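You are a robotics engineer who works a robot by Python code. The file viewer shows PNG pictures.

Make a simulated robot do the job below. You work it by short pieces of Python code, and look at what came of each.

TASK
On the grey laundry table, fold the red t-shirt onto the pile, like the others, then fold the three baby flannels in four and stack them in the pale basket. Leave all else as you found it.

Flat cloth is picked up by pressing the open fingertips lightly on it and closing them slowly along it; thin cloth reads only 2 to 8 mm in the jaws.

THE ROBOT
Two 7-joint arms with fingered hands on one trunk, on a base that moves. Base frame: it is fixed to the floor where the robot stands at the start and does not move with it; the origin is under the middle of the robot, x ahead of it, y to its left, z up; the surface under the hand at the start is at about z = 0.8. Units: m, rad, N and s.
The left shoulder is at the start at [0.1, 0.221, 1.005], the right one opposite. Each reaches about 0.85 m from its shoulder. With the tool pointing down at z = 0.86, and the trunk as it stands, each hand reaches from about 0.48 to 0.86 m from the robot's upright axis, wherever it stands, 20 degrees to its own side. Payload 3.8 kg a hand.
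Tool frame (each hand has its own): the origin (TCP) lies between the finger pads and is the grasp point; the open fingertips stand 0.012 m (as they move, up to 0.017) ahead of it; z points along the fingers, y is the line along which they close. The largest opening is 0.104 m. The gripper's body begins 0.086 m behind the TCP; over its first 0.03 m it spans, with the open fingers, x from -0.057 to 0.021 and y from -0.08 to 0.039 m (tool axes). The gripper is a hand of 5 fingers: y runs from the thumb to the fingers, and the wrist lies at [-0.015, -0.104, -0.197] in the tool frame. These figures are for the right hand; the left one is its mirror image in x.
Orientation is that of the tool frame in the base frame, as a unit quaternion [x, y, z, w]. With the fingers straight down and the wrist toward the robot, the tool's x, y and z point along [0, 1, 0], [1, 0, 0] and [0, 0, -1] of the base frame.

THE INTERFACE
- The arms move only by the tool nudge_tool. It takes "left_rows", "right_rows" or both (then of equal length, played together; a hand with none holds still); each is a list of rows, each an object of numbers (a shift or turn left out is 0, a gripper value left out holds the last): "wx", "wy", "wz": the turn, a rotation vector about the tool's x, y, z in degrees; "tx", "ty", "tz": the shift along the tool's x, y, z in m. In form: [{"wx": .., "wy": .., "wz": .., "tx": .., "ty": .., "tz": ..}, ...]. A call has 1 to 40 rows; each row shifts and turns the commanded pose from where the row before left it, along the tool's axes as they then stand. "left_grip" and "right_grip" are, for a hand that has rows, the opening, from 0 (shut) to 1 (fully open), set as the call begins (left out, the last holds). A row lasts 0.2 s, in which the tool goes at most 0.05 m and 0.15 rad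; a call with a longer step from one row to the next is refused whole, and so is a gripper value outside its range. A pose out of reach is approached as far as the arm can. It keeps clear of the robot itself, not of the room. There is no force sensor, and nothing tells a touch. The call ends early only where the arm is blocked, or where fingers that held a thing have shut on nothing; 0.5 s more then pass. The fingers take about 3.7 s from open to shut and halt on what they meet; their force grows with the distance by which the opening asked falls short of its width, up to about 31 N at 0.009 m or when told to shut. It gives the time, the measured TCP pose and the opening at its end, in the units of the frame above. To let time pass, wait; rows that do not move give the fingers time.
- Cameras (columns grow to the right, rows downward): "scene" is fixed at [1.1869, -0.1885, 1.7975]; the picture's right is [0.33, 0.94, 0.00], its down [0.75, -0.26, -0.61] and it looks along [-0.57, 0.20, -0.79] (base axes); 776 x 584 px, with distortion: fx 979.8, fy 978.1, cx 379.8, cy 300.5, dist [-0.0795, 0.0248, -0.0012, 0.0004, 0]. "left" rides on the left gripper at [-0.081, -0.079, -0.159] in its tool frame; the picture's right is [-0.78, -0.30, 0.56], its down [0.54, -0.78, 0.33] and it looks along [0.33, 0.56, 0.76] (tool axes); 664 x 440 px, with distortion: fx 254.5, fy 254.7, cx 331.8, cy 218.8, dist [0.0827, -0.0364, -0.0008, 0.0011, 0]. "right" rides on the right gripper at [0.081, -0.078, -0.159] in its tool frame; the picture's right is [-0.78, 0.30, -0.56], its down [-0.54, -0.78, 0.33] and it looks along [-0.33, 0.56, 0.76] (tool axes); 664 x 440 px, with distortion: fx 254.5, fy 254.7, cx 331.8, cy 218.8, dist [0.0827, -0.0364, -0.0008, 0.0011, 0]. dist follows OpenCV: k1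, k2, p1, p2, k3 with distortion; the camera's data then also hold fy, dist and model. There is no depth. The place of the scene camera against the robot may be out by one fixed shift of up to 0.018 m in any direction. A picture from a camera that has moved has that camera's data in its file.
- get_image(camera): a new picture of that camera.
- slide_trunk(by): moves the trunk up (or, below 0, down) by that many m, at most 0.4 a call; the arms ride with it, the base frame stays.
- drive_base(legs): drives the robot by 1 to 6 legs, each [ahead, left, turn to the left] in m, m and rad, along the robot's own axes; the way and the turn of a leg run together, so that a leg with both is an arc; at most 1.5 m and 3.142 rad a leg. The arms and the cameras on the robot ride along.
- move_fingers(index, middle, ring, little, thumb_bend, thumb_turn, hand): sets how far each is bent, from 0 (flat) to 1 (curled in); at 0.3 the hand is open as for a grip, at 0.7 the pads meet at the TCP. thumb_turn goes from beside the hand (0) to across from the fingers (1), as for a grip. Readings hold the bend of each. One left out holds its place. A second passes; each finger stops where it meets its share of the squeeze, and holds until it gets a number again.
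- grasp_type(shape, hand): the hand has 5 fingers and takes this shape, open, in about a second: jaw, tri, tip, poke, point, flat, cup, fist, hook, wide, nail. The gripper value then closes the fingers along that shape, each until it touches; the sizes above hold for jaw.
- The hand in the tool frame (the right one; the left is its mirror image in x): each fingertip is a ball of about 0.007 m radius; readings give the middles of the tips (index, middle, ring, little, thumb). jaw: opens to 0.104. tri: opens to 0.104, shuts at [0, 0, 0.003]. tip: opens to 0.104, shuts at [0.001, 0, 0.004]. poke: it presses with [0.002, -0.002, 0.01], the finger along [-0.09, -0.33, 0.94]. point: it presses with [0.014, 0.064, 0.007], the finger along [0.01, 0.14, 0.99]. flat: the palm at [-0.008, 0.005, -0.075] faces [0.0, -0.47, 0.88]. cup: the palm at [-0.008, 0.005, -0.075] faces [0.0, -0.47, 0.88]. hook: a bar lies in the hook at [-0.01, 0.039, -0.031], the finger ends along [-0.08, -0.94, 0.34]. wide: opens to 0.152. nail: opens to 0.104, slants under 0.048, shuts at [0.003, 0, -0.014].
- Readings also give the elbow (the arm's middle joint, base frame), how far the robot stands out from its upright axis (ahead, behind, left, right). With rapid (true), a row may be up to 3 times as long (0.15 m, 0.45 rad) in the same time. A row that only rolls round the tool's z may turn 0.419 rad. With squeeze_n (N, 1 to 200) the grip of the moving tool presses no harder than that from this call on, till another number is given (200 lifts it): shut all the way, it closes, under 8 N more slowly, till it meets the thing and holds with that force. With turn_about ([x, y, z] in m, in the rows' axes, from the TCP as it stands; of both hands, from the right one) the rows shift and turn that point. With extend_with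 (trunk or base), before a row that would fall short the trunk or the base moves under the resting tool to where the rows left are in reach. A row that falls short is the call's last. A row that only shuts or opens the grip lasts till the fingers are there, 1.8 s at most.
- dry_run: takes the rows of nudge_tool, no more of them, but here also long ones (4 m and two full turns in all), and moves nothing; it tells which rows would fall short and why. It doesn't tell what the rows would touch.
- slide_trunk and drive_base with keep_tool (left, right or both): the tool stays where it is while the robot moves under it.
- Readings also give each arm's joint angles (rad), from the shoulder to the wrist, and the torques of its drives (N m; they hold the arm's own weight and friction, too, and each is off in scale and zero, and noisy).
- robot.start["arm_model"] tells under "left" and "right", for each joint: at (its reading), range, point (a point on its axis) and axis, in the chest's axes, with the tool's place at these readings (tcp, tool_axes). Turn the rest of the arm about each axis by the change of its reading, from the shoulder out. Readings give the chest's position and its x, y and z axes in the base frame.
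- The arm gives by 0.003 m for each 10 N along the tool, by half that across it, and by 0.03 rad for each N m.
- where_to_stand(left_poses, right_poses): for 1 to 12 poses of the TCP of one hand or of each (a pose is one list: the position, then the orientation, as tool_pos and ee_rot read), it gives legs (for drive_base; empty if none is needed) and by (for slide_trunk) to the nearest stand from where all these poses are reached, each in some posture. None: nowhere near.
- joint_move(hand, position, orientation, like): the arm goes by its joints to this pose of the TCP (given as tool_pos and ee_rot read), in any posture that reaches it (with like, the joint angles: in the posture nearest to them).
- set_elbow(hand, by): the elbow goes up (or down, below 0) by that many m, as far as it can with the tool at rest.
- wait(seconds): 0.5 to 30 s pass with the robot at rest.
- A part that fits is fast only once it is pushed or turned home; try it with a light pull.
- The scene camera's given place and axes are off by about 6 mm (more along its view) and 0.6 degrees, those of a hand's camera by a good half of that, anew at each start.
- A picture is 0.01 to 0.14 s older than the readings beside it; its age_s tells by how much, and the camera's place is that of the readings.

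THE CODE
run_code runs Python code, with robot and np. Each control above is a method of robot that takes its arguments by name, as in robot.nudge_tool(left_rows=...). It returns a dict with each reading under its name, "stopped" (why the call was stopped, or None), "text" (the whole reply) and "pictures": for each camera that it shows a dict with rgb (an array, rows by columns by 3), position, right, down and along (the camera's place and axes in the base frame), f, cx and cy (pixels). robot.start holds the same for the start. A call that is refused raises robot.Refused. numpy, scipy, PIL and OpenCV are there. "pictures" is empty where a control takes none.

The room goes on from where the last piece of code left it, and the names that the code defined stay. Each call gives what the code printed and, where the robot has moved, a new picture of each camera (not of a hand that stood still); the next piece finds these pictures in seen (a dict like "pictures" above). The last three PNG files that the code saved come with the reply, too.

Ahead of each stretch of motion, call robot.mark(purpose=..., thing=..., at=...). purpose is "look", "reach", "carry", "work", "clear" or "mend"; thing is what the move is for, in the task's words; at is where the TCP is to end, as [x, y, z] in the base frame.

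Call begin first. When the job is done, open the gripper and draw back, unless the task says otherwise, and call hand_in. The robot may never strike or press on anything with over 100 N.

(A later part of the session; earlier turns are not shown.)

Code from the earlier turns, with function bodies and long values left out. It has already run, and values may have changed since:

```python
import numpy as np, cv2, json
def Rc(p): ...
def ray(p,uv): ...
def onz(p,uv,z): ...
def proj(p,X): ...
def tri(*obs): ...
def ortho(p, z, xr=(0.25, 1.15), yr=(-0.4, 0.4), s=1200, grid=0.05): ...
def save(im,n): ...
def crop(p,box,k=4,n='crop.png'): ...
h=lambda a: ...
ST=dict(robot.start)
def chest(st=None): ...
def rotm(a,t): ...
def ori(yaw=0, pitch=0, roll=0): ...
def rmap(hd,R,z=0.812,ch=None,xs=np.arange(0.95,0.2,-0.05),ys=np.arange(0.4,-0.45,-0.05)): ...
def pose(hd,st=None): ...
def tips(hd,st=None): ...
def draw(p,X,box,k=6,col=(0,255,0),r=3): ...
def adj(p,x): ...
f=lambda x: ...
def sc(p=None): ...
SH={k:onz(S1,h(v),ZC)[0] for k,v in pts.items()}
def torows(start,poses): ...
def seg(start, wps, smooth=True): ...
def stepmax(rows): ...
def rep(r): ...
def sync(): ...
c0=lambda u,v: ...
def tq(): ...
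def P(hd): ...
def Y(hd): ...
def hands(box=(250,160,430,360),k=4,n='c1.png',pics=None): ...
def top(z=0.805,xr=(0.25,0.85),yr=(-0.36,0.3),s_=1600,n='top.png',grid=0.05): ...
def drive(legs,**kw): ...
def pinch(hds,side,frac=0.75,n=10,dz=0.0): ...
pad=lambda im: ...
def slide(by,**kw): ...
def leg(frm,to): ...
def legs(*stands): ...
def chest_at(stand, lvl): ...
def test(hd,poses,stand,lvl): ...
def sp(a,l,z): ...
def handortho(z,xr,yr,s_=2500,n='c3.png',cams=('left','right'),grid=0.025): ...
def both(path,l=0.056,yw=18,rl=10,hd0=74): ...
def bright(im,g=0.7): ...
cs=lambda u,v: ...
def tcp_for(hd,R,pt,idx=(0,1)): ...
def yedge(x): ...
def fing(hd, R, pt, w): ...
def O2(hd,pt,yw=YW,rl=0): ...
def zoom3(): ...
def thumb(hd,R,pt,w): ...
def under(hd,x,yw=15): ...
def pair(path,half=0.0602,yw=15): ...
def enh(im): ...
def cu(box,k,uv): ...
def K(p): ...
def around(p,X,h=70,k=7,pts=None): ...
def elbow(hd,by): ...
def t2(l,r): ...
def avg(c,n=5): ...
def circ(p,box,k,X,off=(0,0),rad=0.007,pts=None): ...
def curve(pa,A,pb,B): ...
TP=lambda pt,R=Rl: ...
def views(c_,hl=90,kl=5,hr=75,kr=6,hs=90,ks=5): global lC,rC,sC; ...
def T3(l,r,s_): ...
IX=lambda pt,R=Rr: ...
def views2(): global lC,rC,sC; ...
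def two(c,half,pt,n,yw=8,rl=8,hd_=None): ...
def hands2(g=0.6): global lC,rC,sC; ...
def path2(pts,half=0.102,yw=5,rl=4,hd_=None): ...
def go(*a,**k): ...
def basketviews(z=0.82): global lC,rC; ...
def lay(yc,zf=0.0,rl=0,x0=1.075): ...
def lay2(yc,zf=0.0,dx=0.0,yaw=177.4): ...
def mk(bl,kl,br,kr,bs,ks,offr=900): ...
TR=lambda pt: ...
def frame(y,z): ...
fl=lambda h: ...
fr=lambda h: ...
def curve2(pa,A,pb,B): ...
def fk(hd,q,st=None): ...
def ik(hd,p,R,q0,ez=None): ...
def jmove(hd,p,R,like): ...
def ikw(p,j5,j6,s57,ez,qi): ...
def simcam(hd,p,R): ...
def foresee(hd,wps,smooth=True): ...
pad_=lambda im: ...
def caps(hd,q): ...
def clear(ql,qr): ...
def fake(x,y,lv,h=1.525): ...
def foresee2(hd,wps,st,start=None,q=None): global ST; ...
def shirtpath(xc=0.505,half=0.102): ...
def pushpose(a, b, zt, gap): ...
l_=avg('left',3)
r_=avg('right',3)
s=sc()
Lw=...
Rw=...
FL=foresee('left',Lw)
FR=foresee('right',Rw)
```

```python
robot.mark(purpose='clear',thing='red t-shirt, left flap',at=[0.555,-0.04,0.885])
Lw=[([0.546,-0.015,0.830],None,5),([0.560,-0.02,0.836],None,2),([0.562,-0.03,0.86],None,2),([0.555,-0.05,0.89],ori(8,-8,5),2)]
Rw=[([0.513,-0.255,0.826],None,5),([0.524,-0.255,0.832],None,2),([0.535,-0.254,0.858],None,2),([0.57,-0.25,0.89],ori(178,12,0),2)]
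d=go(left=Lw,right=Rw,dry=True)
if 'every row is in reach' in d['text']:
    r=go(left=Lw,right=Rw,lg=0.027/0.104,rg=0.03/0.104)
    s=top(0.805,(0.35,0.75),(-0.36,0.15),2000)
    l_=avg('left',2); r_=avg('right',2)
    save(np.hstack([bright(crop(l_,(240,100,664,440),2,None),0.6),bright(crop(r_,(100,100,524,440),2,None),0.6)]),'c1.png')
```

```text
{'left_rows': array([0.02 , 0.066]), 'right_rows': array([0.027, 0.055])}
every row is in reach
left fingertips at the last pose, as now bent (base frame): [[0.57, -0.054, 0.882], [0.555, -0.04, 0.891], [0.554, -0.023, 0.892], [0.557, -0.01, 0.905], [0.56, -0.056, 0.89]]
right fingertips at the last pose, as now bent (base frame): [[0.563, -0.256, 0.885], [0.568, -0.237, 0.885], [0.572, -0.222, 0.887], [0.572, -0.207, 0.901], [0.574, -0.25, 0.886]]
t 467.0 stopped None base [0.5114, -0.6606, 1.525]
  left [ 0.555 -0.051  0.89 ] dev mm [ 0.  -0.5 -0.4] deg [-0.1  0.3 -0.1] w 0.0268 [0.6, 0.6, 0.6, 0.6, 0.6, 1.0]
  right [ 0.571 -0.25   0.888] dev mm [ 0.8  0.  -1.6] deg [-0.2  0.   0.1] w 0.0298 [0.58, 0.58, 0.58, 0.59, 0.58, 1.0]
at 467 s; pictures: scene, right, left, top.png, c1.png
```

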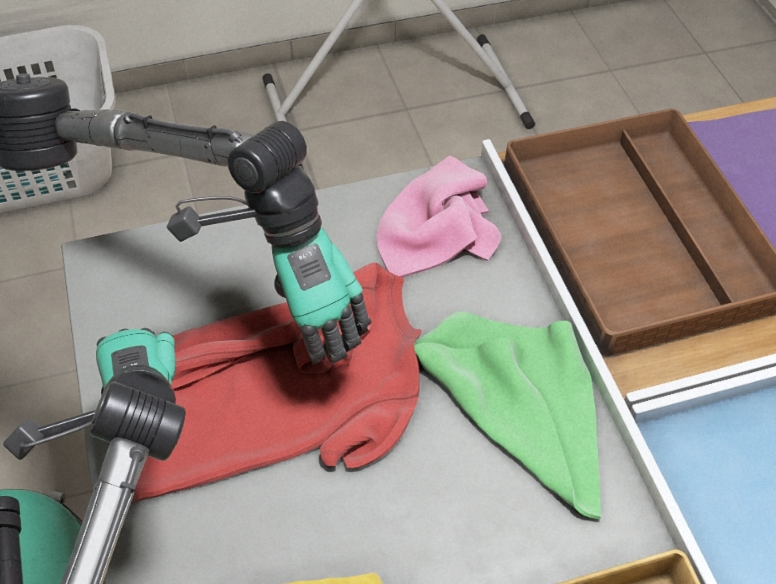

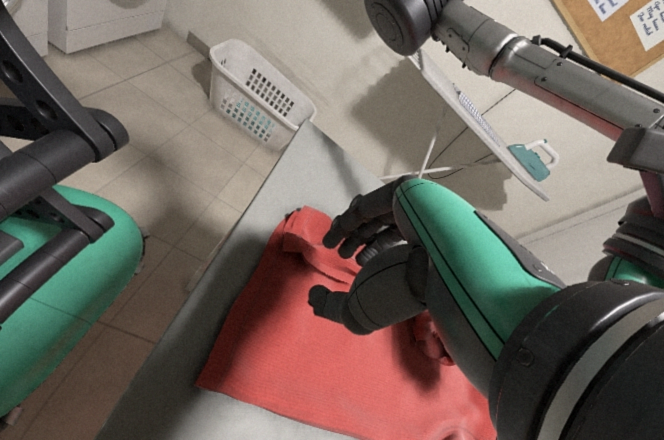

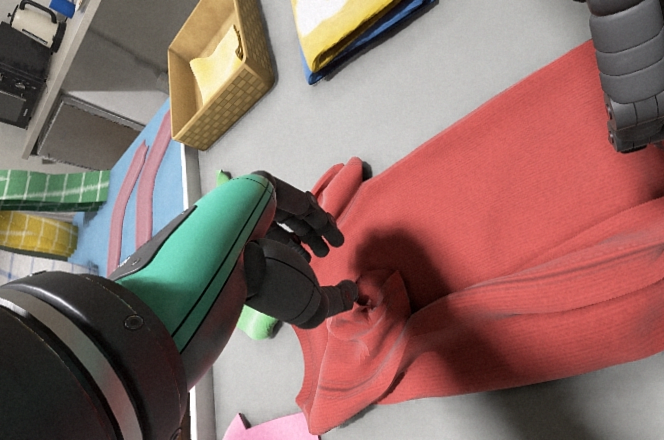

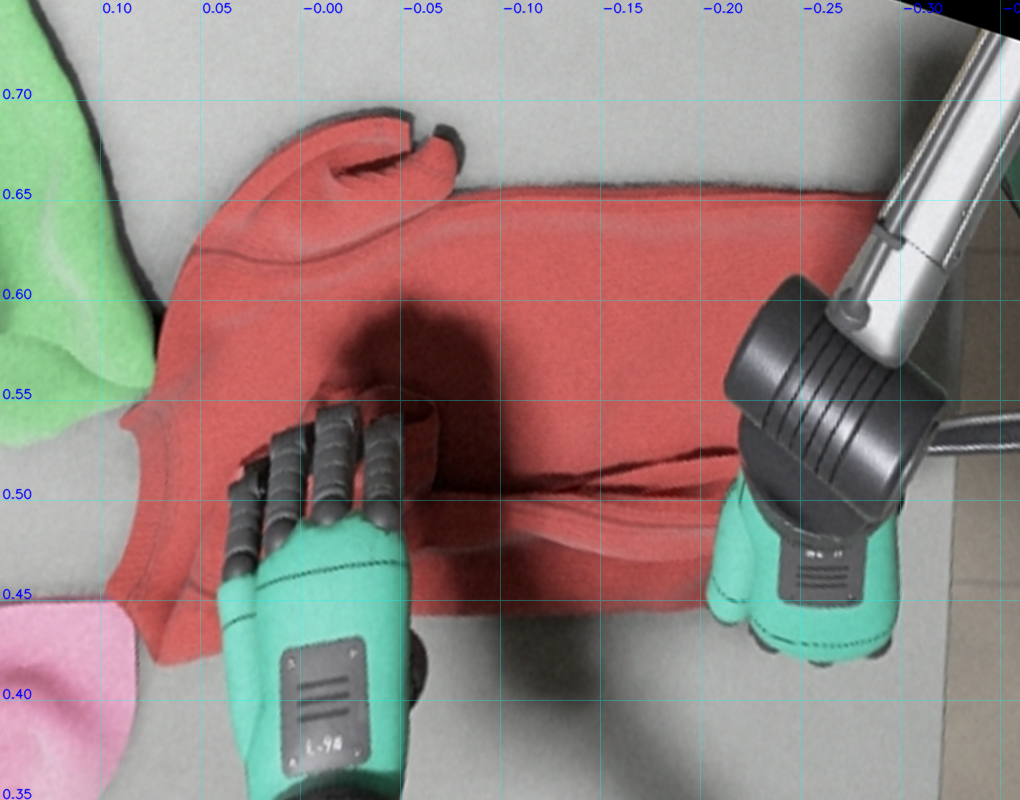

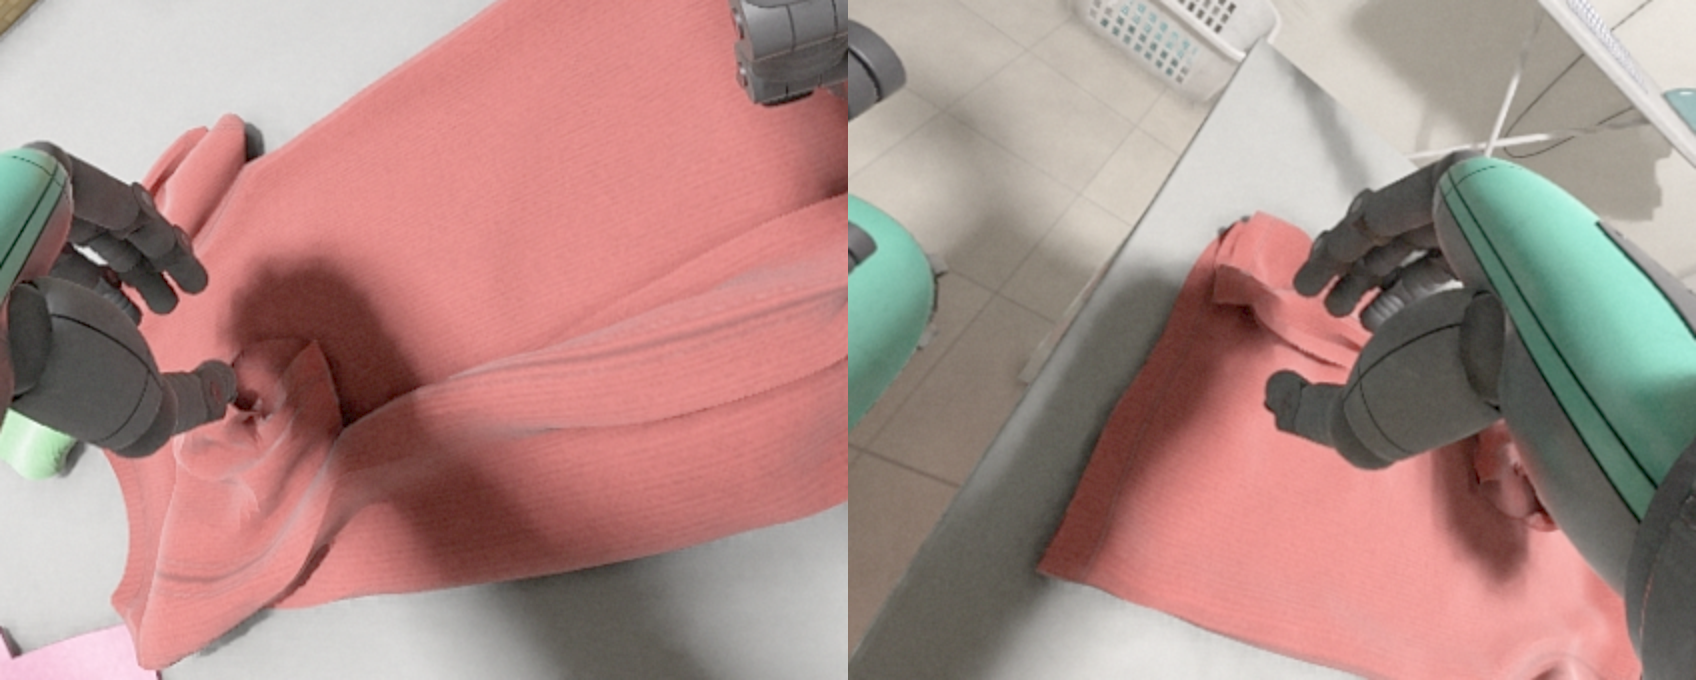

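```python
print(onz(r_,[(196.5,386),(260,406),(330,425)],0.806))
print('lobes',tri([(l_,(356,157)),(s,(331,465))]) if False else '')
Lw=[([0.535,-0.13,0.915],ori(4,0,2),4),([0.575,-0.245,0.905],ori(0,0,0),5),([0.640,-0.272,0.865],ori(-3,0,0),4),([0.651,-0.272,0.840],None,2)]
Rw=[([0.69,-0.19,0.92],ori(168,5,0),4),([0.705,-0.08,0.905],ori(165,0,0),5),([0.692,-0.046,0.875],ori(165,0,0),4),([0.690,-0.044,0.852],None,2)]
FL=foresee('left',Lw); FR=foresee('right',Rw)
print(FL[::3]); print(FR[::3],FR[-1])
cl=[round(float(clear(a[4:],b[4:])),3) for a,b in zip(FL,FR)]; print(cl)
d=go(left=Lw,right=Rw,dry=True)
if 'every row is in reach' in d['text'] and min(cl)>0.02 and FR[:,2].min()>0.98 and FL[:,2].min()>0.935:
    robot.mark(purpose='reach',thing='red t-shirt, right cuff and right hem corner',at=[0.69,-0.044,0.815])
    r=go(left=Lw,right=Rw); print(ST['left_elbow'],ST['right_elbow'])
    handortho(0.808,(0.42,0.75),(-0.33,0.1),1600,cams=('left','right','scene'))
    hands2()
```

```text
[[ 0.649 -0.286  0.806]
 [ 0.65  -0.238  0.806]
 [ 0.649 -0.173  0.806]]
lobes 
[[ 0.237 -0.298  1.013  0.     1.508  0.342 -1.045  1.32   1.414 -1.402 -0.571]
 [ 0.189 -0.319  0.993  0.     1.405  0.507 -0.966  1.631  1.503 -1.388 -0.486]
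 [ 0.175 -0.33   0.981  0.     1.347  0.56  -0.982  1.902  1.484 -1.376 -0.309]
 [ 0.194 -0.325  0.971  0.     1.329  0.494 -1.043  1.992  1.419 -1.354 -0.195]
 [ 0.232 -0.319  0.957  0.     1.306  0.361 -1.144  1.923  1.314 -1.295 -0.177]]
[[ 0.99  -0.453  1.03   0.     1.425  1.074 -1.163  2.084  1.938 -1.04  -0.669]
 [ 0.999 -0.464  1.046  0.     1.49   1.132 -1.132  1.922  1.958 -1.183 -0.698]
 [ 0.967 -0.415  1.043  0.     1.555  0.934 -1.171  1.607  1.896 -1.275 -0.767]
 [ 0.934 -0.38   1.043  0.     1.593  0.771 -1.206  1.348  1.851 -1.31  -0.841]
 [ 0.913 -0.365  1.035  0.     1.577  0.68  -1.224  1.222  1.833 -1.284 -0.898]] [ 0.91  -0.364  1.026  0.     1.543  0.669 -1.234  1.205  1.825 -1.249 -0.924]
[0.07, 0.066, 0.065, 0.058, 0.048, 0.05, 0.067, 0.087, 0.102, 0.11, 0.115, 0.108, 0.103, 0.099, 0.097]
{'left_rows': array([0.028, 0.041]), 'right_rows': array([0.045, 0.053])}
every row is in reach
left fingertips at the last pose, as now bent (base frame): [[0.671, -0.281, 0.836], [0.672, -0.264, 0.836], [0.673, -0.247, 0.84], [0.676, -0.233, 0.853], [0.628, -0.272, 0.837]]
right fingertips at the last pose, as now bent (base frame): [[0.668, -0.044, 0.847], [0.672, -0.028, 0.847], [0.675, -0.012, 0.851], [0.678, 0.003, 0.863], [0.713, -0.05, 0.848]]
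t 470.4 stopped None base [0.5114, -0.6606, 1.525]
  left [ 0.65  -0.273  0.84 ] dev mm [-0.6 -0.6 -0.3] deg [ 0.1  0.1 -0.3] w 0.0267 [0.6, 0.6, 0.6, 0.6, 0.6, 1.0]
  right [ 0.691 -0.044  0.851] dev mm [ 1.1 -0.3 -1.4] deg [ 0.1 -0.1  0. ] w 0.0298 [0.58, 0.58, 0.58, 0.59, 0.58, 1.0]
[0.2389, -0.3229, 0.946] [0.91, -0.365, 1.0251]
at 470 s; pictures: scene, right, left
```

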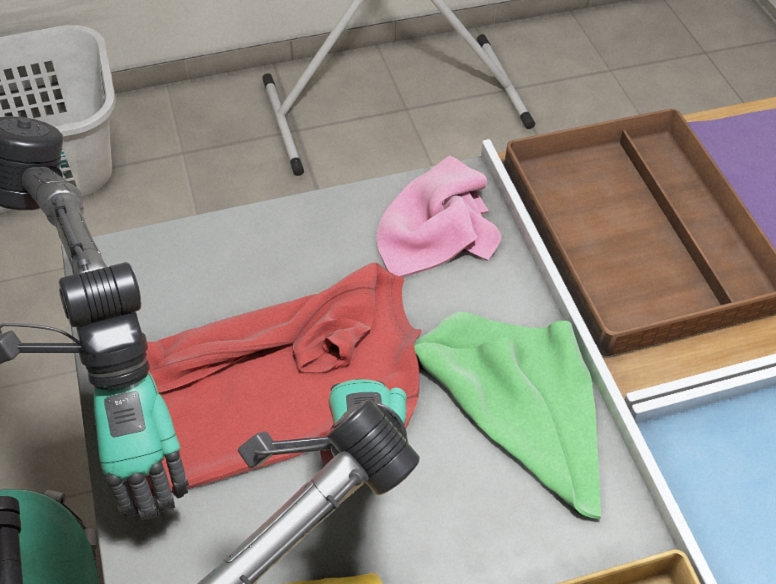

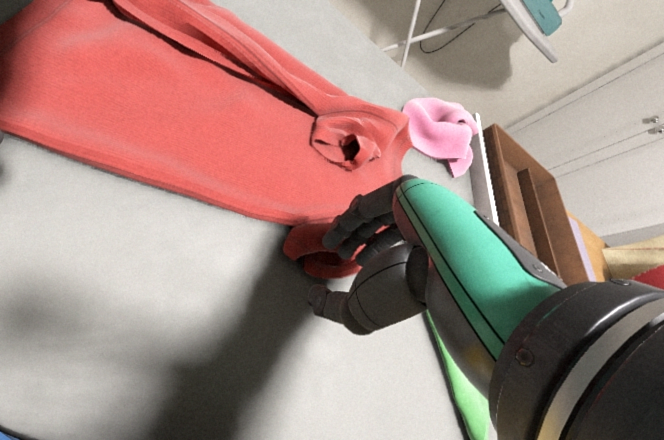

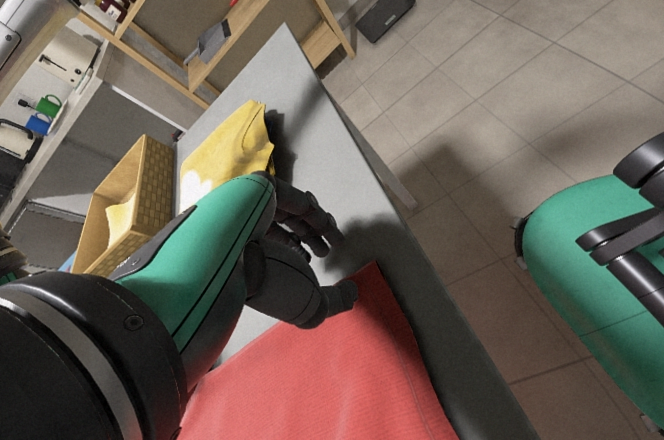

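View /workdir/runs/start0/c3.png

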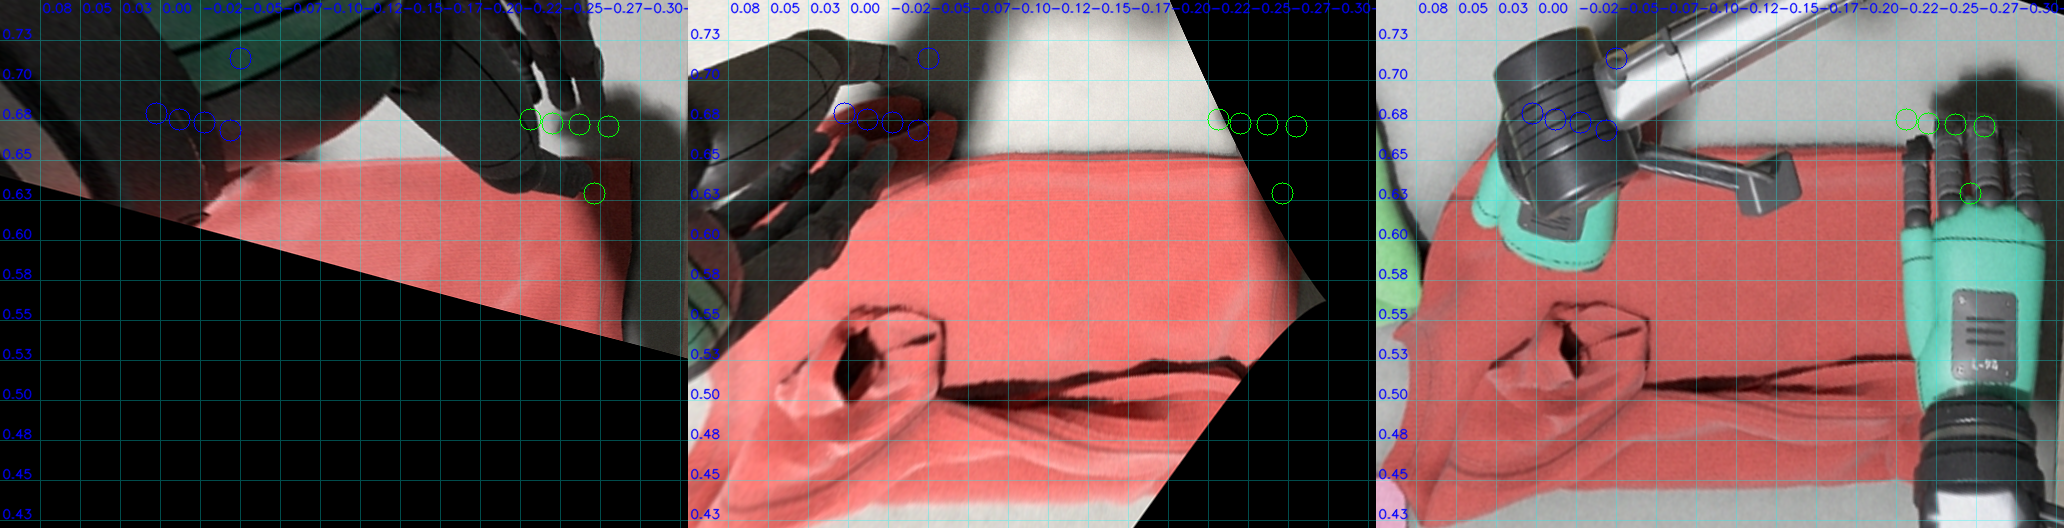

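View /workdir/runs/start0/c2.png

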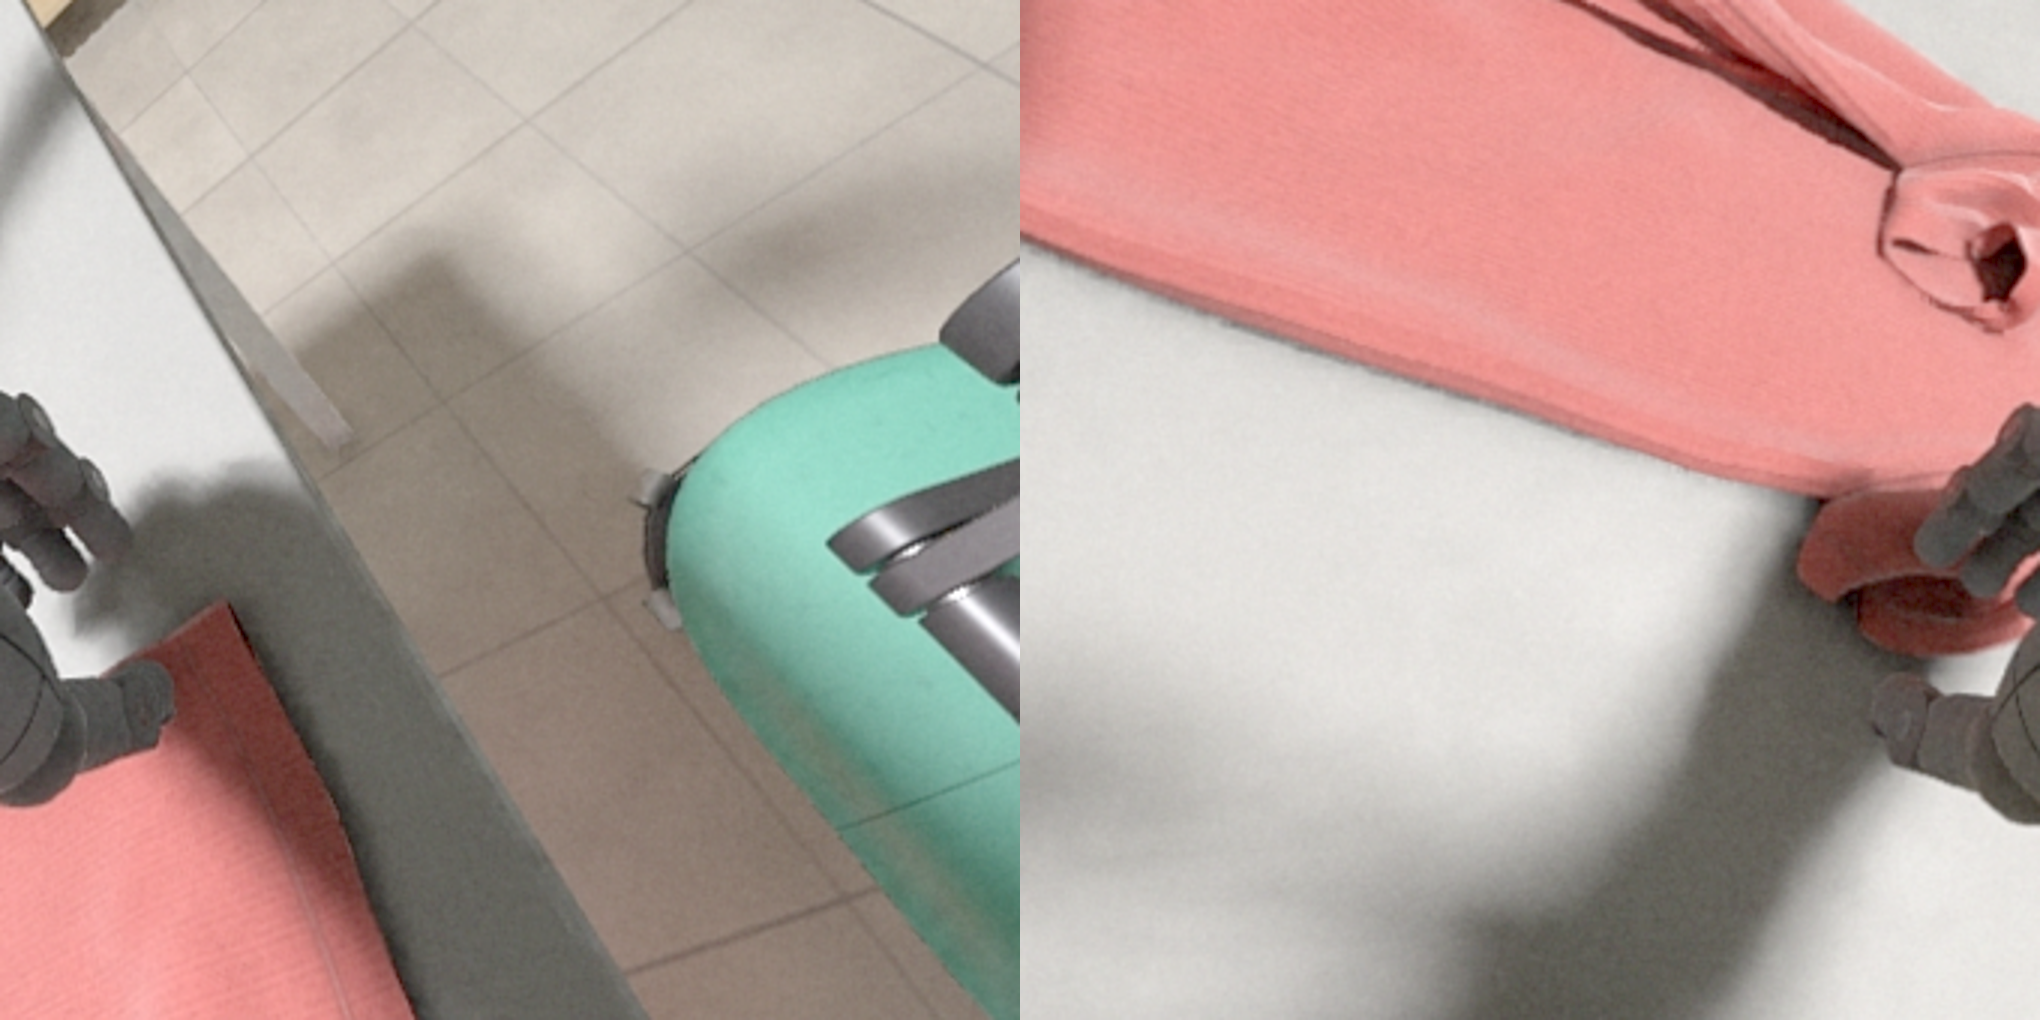

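```python
Lw=[([0.643,-0.271,0.822],None,3),([0.6425,-0.271,0.8135],None,3)]
Rw=[([0.682,-0.038,0.826],ori(174,0,0),3),([0.681,-0.038,0.8150],None,3)]
FL=foresee('left',Lw); FR=foresee('right',Rw); print(FL[-1],FR[-1])
d=go(left=Lw,right=Rw,dry=True)
if 'every row is in reach' in d['text']:
    r=go(left=Lw,right=Rw); tq()
    def hz(n='c1.png',g=0.5,k=5,bl=(270,190,450,370),br=(214,190,394,370)):
        global l_,r_
        l_=avg('left',2); r_=avg('right',2)
        save(np.hstack([bright(crop(l_,bl,k,None),g),bright(crop(r_,br,k,None),g)]),n)
    hz()
```

```text
[ 0.229 -0.331  0.935  0.     1.223  0.372 -1.205  1.889  1.239 -1.213 -0.232] [ 0.881 -0.35   1.013  0.     1.502  0.553 -1.228  1.023  1.848 -1.31  -1.16 ]
{'left_rows': array([0.008, 0.   ]), 'right_rows': array([0.012, 0.052])}
every row is in reach
left fingertips at the last pose, as now bent (base frame): [[0.662, -0.28, 0.809], [0.663, -0.263, 0.809], [0.664, -0.246, 0.813], [0.667, -0.232, 0.826], [0.62, -0.271, 0.81]]
right fingertips at the last pose, as now bent (base frame): [[0.659, -0.042, 0.81], [0.661, -0.025, 0.81], [0.662, -0.009, 0.814], [0.662, 0.006, 0.826], [0.705, -0.041, 0.811]]
t 472.1 stopped None base [0.5114, -0.6606, 1.525]
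  left [ 0.642 -0.273  0.815] dev mm [-0.9 -1.7  1. ] deg [ 0.2  0.1 -0.2] w 0.0268 [0.6, 0.6, 0.6, 0.6, 0.6, 1.0]
  right [ 0.681 -0.039  0.819] dev mm [-0.2 -0.6  4.2] deg [ 0.3  0.4 -0.2] w 0.031 [0.6, 0.59, 0.58, 0.59, 0.58, 1.0]
    left [12.64, -1.49, 5.42, 3.7, 0.19, 0.48, 0.06] tipz [0.804 0.804 0.808 0.82  0.805]
    right [12.59, 1.73, 3.11, 0.94, -0.31, -0.04, -0.22] tipz [0.809 0.809 0.812 0.824 0.809]
at 472 s; pictures: scene, right, left, c1.png
```

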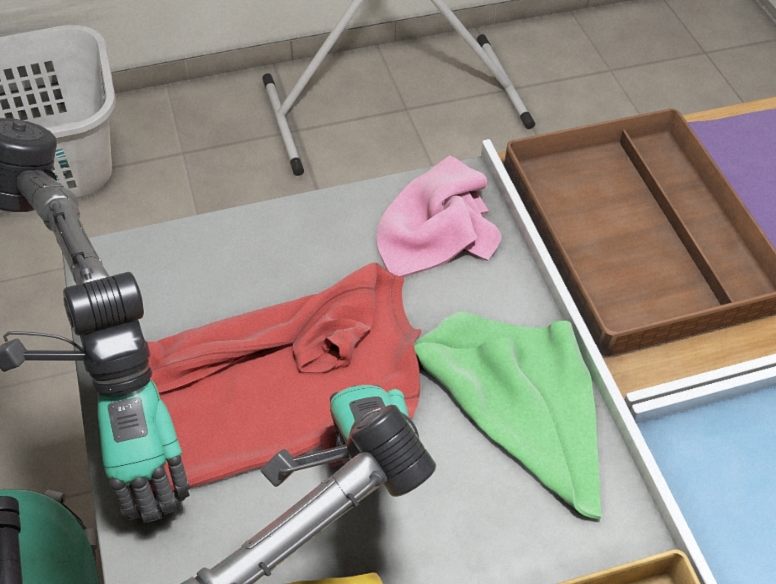

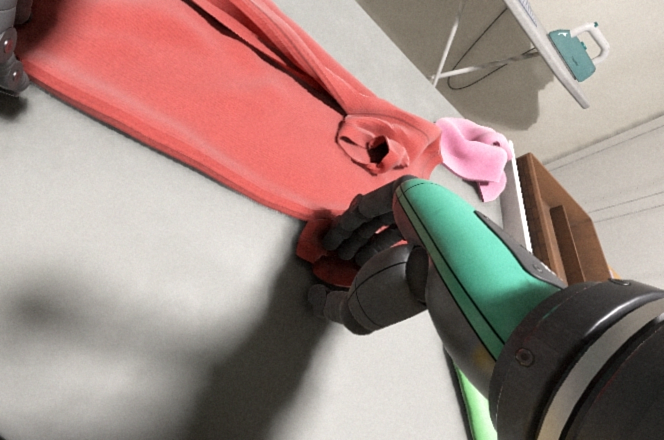

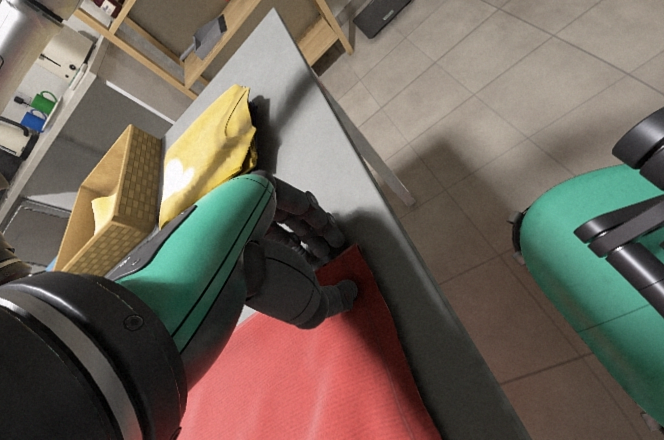

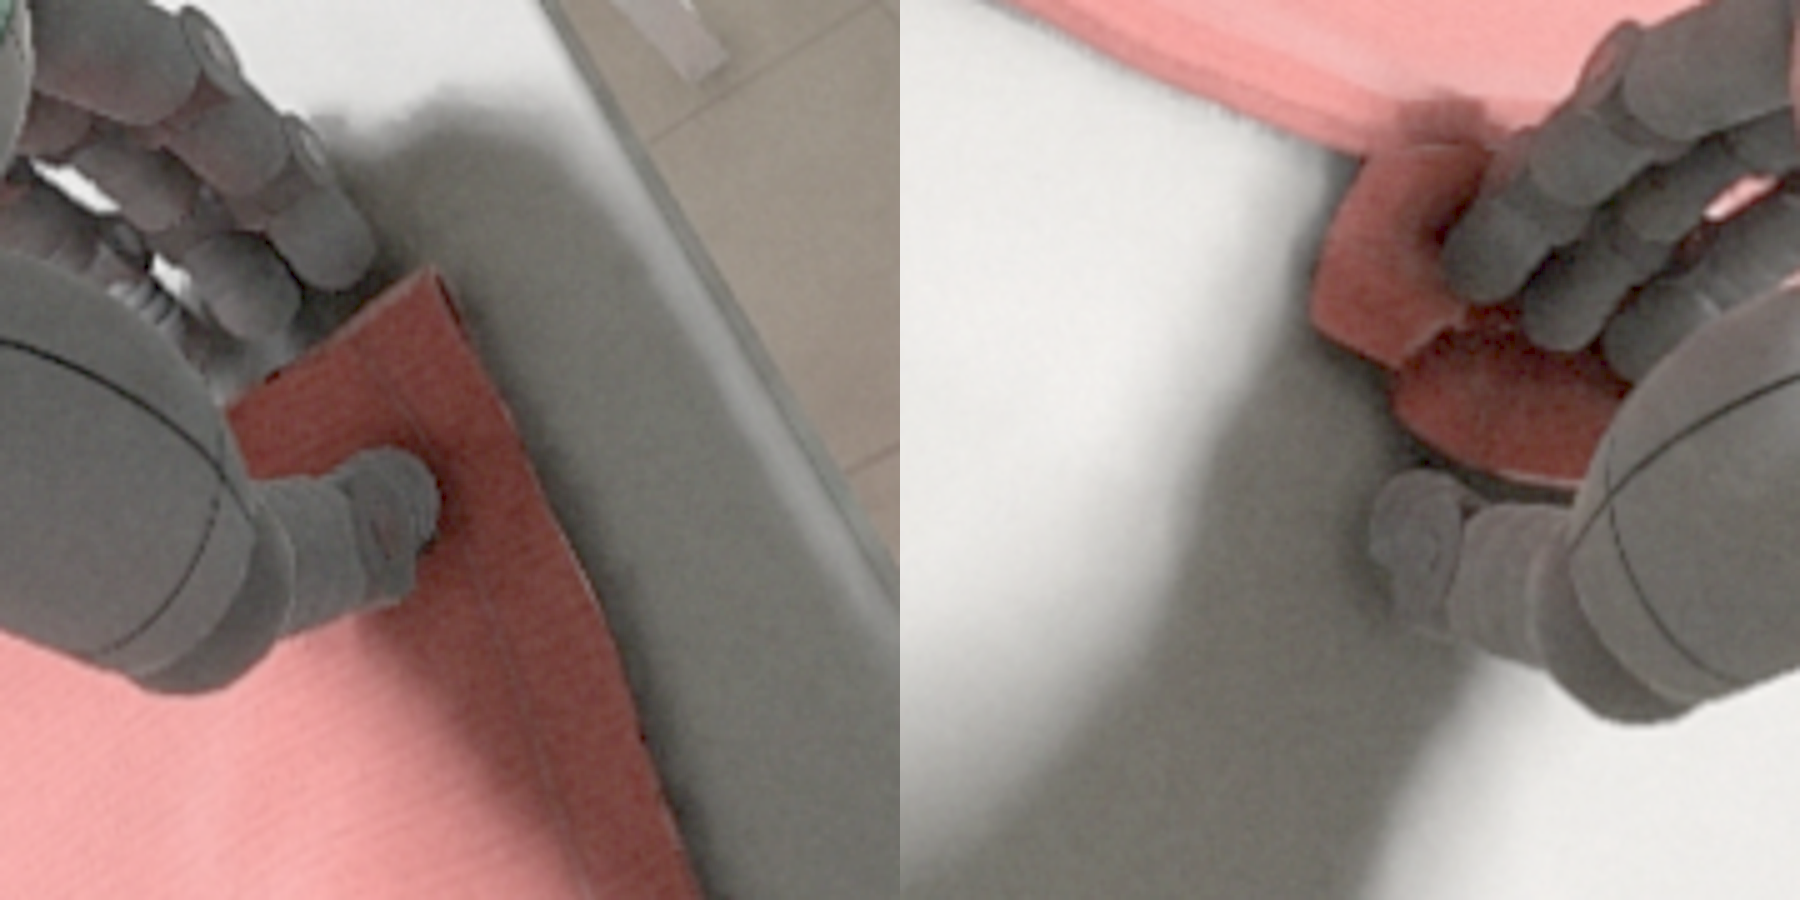

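```python
r=go(right=[([0.681,-0.037,0.8135],ori(174,10,0),2)],left=[([0.6425,-0.271,0.8125],None,2)]); tq()
pl=P('left')-0.010*Y('left'); pl[2]=0.8128
pr=P('right')+0.009*Y('right'); pr[2]=0.8150
r=go(left=[(pl,None,5),(pl,None,3)],right=[(pr,None,5),(pr,None,3)],lg=0,rg=0,smooth=False); tq()
hz('c1.png')
robot.mark(purpose='work',thing='red t-shirt, fold the right side in',at=[0.49,-0.045,0.835])
Lw=[([0.626,-0.271,0.826],None,3),([0.617,-0.270,0.836],None,3)]
Rw=[([0.662,-0.036,0.848],ori(174,10,0),3),([0.635,-0.036,0.878],ori(174,8,0),3)]
r=go(left=Lw,right=Rw); hz('c2.png',bl=(250,170,470,390),br=(194,150,414,370),k=4)
```

```text
t 473.0 stopped None base [0.5115, -0.6606, 1.525]
  left [ 0.642 -0.273  0.814] dev mm [-0.8 -2.1  1.7] deg [ 0.3  0.2 -0.3] w 0.0278 [0.6, 0.6, 0.6, 0.6, 0.59, 1.0]
  right [ 0.683 -0.037  0.82 ] dev mm [ 1.6 -0.4  6.6] deg [ 0.2 -0.5 -0. ] w 0.0321 [0.56, 0.58, 0.58, 0.59, 0.57, 1.0]
    left [11.58, -1.59, 4.57, 3.19, 0.28, 0.31, 0.06] tipz [0.803 0.804 0.807 0.82  0.804]
    right [11.35, -0.75, 1.73, 1.41, -0.1, 0.22, -0.23] tipz [0.813 0.813 0.817 0.829 0.806]
t 475.2 stopped None base [0.5114, -0.6606, 1.525]
  left [ 0.632 -0.272  0.815] dev mm [-0.8 -1.8  2.2] deg [ 0.3  0.2 -0.2] w 0.0 [0.67, 0.71, 0.72, 0.72, 0.7, 1.0]
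  right [ 0.673 -0.037  0.819] dev mm [ 0.7 -0.6  3.6] deg [ 0.2 -0.   0. ] w 0.0 [0.7, 0.71, 0.72, 0.72, 0.7, 1.0]
    left [11.58, -0.63, 5.42, 3.0, -0.1, 0.56, -0.06] tipz [0.803 0.803 0.807 0.82  0.806]
    right [14.03, 1.88, 3.79, 1.67, 0.01, 0.21, -0.19] tipz [0.809 0.807 0.812 0.824 0.808]
t 477.9 stopped None base [0.5114, -0.6606, 1.525]
  left [ 0.616 -0.271  0.836] dev mm [-0.8 -0.7  0.3] deg [ 0.2 -0.  -0.2] w 0.0 [0.7, 0.71, 0.72, 0.72, 0.7, 1.0]
  right [ 0.636 -0.037  0.877] dev mm [ 0.9 -0.7 -1.2] deg [ 0.  -0.4 -0. ] w 0.0 [0.71, 0.69, 0.72, 0.72, 0.7, 1.0]
at 478 s; pictures: scene, right, left, c1.png, c2.png
```

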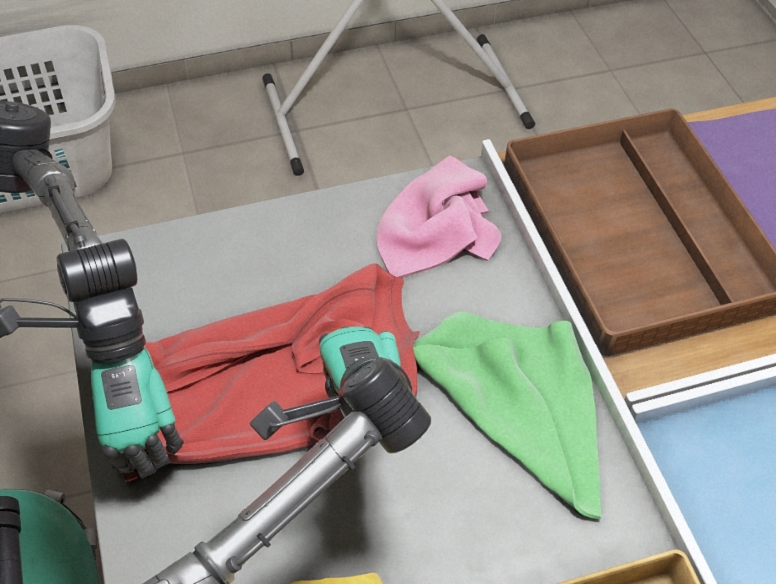

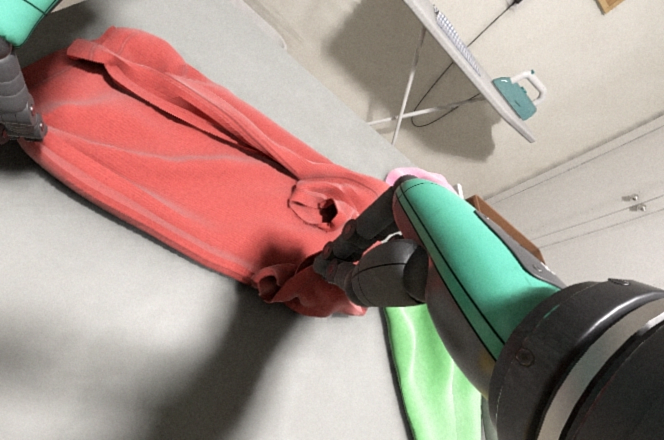

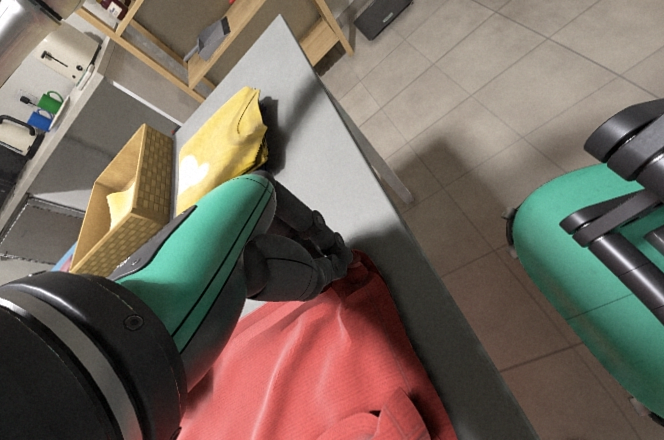

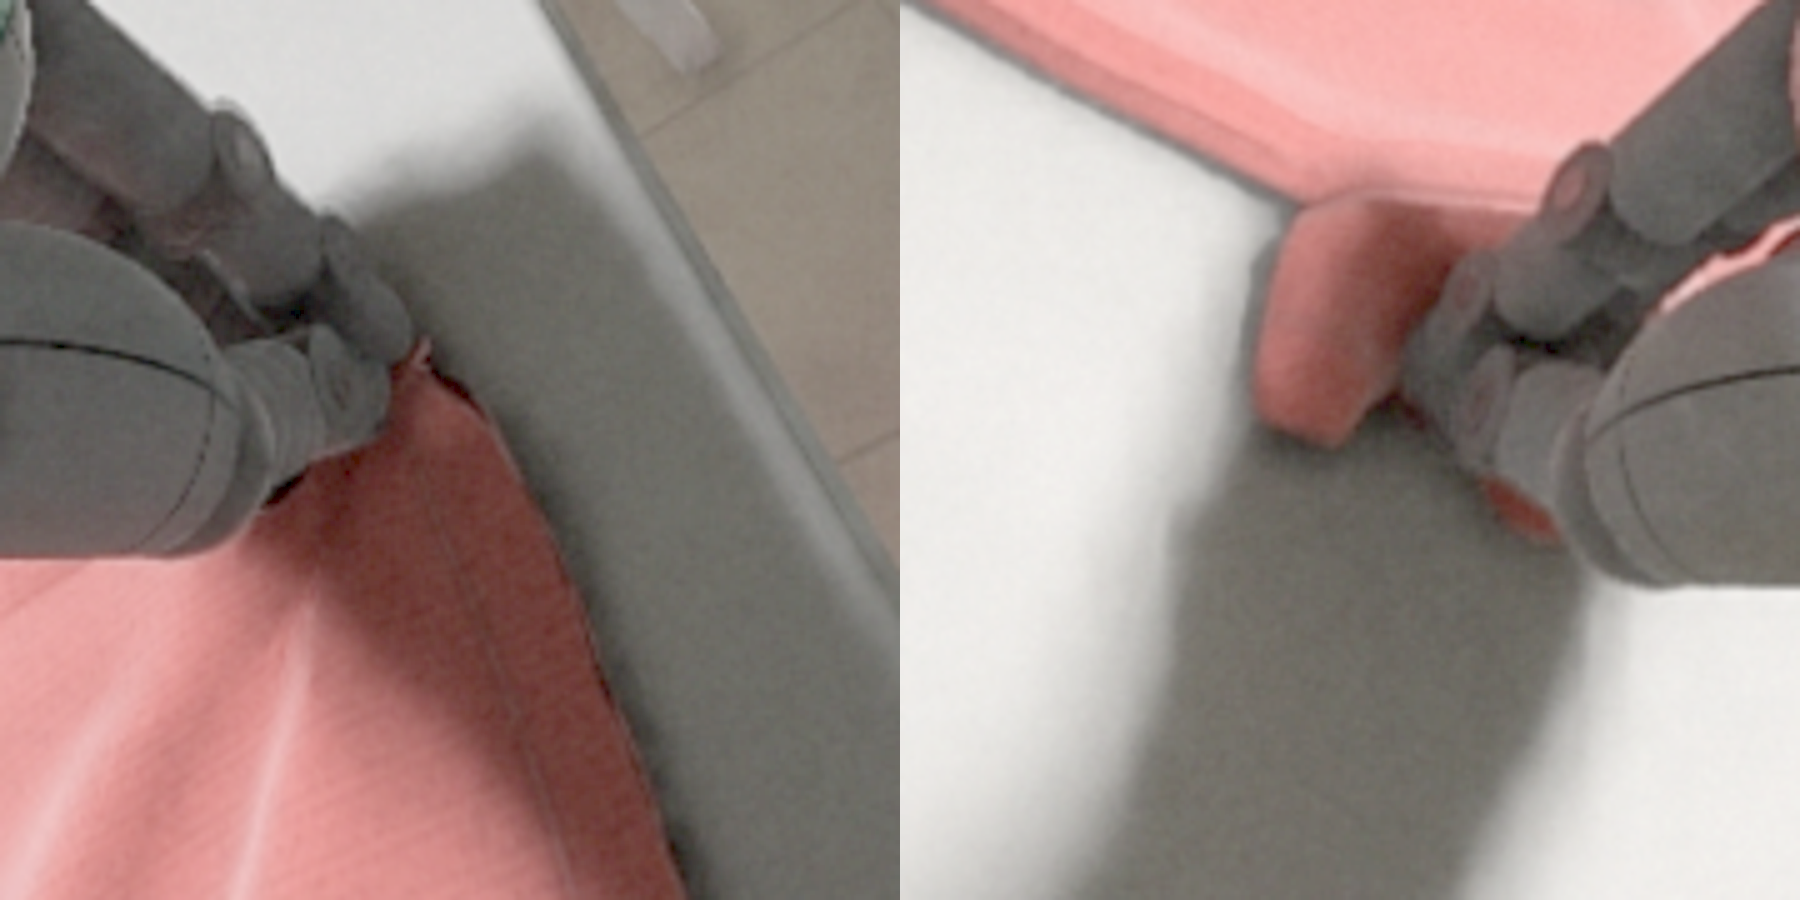

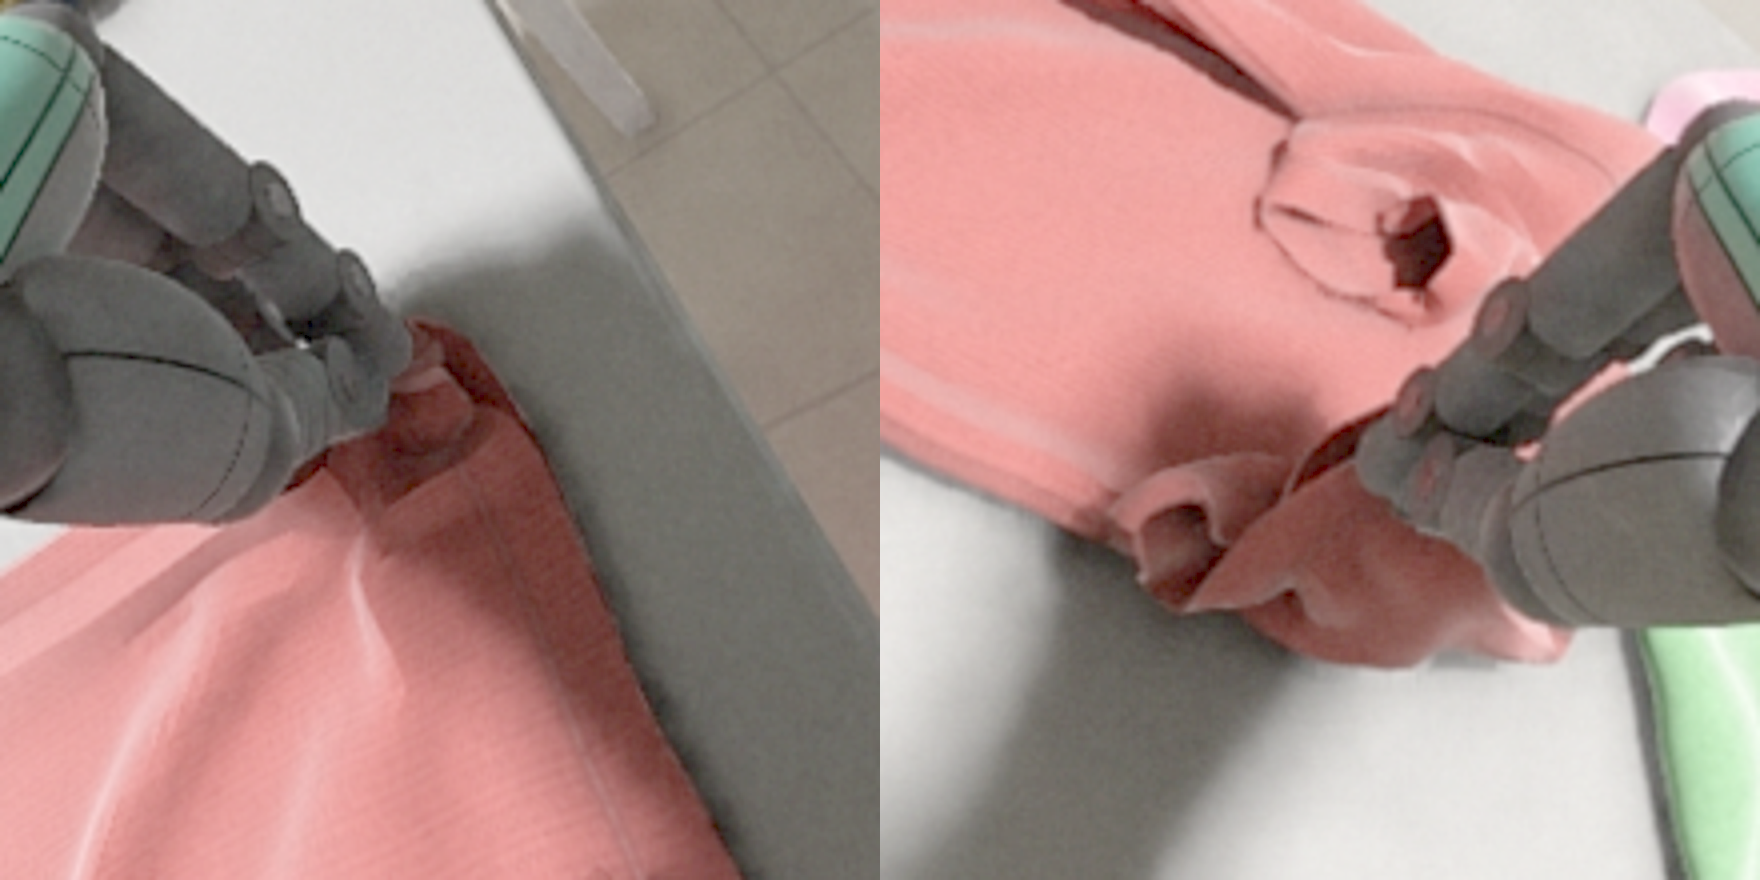

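```python
L1=[([0.607,-0.270,0.848],None,3),([0.595,-0.269,0.852],None,3),([0.583,-0.269,0.848],ori(-3,-5,0),3)]
R1=[([0.612,-0.030,0.915],ori(168,10,3),3),([0.572,-0.025,0.922],ori(162,12,6),3),([0.530,-0.020,0.902],ori(158,15,8),3)]
L2=[([0.570,-0.268,0.838],ori(-3,-10,0),3),([0.561,-0.268,0.825],ori(-3,-14,0),3)]
R2=[([0.495,-0.018,0.872],ori(155,20,10),3),([0.474,-0.017,0.840],ori(153,24,10),3)]
FL=foresee('left',L1+L2); FR=foresee('right',R1+R2); print(FL[::2]); print(FR[::2])
cl=[round(float(clear(a[4:],b[4:])),3) for a,b in zip(FL,FR)]; print(cl)
d=go(left=L1+L2,right=R1+R2,dry=True)
```

```text
[[ 0.205 -0.332  0.948  0.     1.255  0.456 -1.155  1.969  1.315 -1.254 -0.23 ]
 [ 0.199 -0.333  0.951  0.     1.261  0.475 -1.139  1.987  1.334 -1.266 -0.23 ]
 [ 0.193 -0.335  0.953  0.     1.261  0.499 -1.126  2.003  1.351 -1.272 -0.238]
 [ 0.19  -0.334  0.956  0.     1.272  0.508 -1.129  2.009  1.356 -1.298 -0.234]
 [ 0.192 -0.331  0.96   0.     1.295  0.503 -1.148  2.004  1.351 -1.343 -0.219]
 [ 0.193 -0.329  0.964  0.     1.312  0.499 -1.169  1.996  1.343 -1.383 -0.211]
 [ 0.195 -0.327  0.966  0.     1.323  0.495 -1.193  1.988  1.33  -1.415 -0.205]
 [ 0.197 -0.326  0.966  0.     1.329  0.488 -1.219  1.978  1.313 -1.439 -0.199]]
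[[ 0.873 -0.342  1.03   0.     1.566  0.522 -1.153  1.066  1.931 -1.31  -1.033]
 [ 0.867 -0.337  1.037  0.     1.594  0.498 -1.149  1.064  1.933 -1.288 -0.929]
 [ 0.859 -0.333  1.037  0.     1.598  0.465 -1.155  1.071  1.923 -1.231 -0.83 ]
 [ 0.848 -0.329  1.033  0.     1.587  0.427 -1.162  1.074  1.91  -1.161 -0.755]
 [ 0.837 -0.327  1.022  0.     1.551  0.387 -1.171  1.072  1.895 -1.074 -0.717]
 [ 0.829 -0.328  1.006  0.     1.493  0.357 -1.164  1.072  1.897 -0.983 -0.721]
 [ 0.822 -0.331  0.989  0.     1.433  0.335 -1.156  1.073  1.897 -0.897 -0.745]
 [ 0.818 -0.336  0.973  0.     1.372  0.32  -1.146  1.074  1.898 -0.819 -0.786]]
[0.128, 0.129, 0.128, 0.124, 0.119, 0.113, 0.104, 0.093, 0.084, 0.076, 0.068, 0.062, 0.057, 0.052, 0.049]
{'left_rows': array([0.006, 0.029]), 'right_rows': array([0.018, 0.038])}
every row is in reach
left fingertips at the last pose, as now bent (base frame): [[0.563, -0.277, 0.82], [0.562, -0.256, 0.819], [0.562, -0.241, 0.824], [0.568, -0.227, 0.836], [0.558, -0.268, 0.823]]
right fingertips at the last pose, as now bent (base frame): [[0.472, -0.023, 0.836], [0.471, -0.005, 0.834], [0.485, 0.007, 0.834], [0.496, 0.022, 0.843], [0.475, -0.016, 0.836]]
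at 478 s; pictures: scene
```

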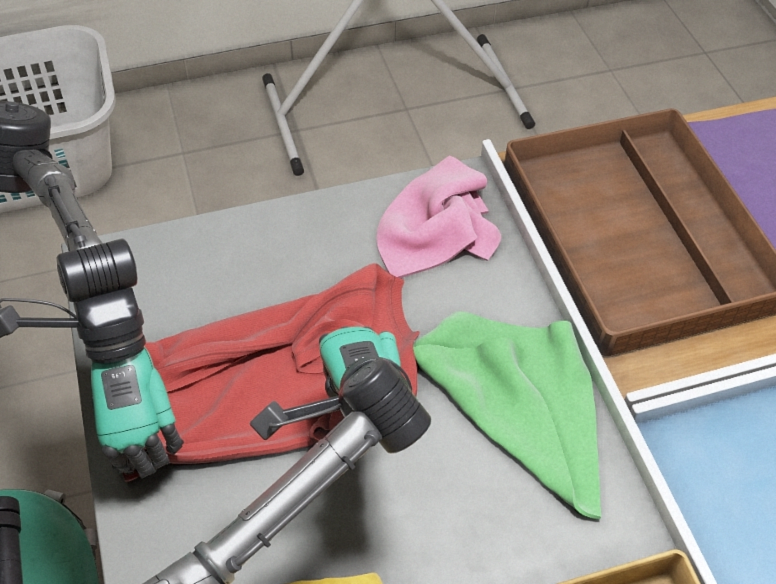

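```python
r=go(left=L1,right=R1)
s=top(0.805,(0.35,0.75),(-0.36,0.15),2000)
hz('c2.png',bl=(200,170,500,440),br=(60,130,414,400),k=3,g=0.6)
```

```text
t 480.5 stopped None base [0.5114, -0.6606, 1.525]
  left [ 0.582 -0.269  0.848] dev mm [-1.3 -0.3 -0.1] deg [ 0.1 -0.1 -0.2] w 0.0 [0.7, 0.71, 0.72, 0.72, 0.7, 1.0]
  right [ 0.531 -0.02   0.9  ] dev mm [ 1.  -0.2 -1.7] deg [-0.  -0.   0.1] w 0.0 [0.71, 0.69, 0.72, 0.72, 0.7, 1.0]
at 483 s; pictures: scene, right, left, top.png, c2.png
```

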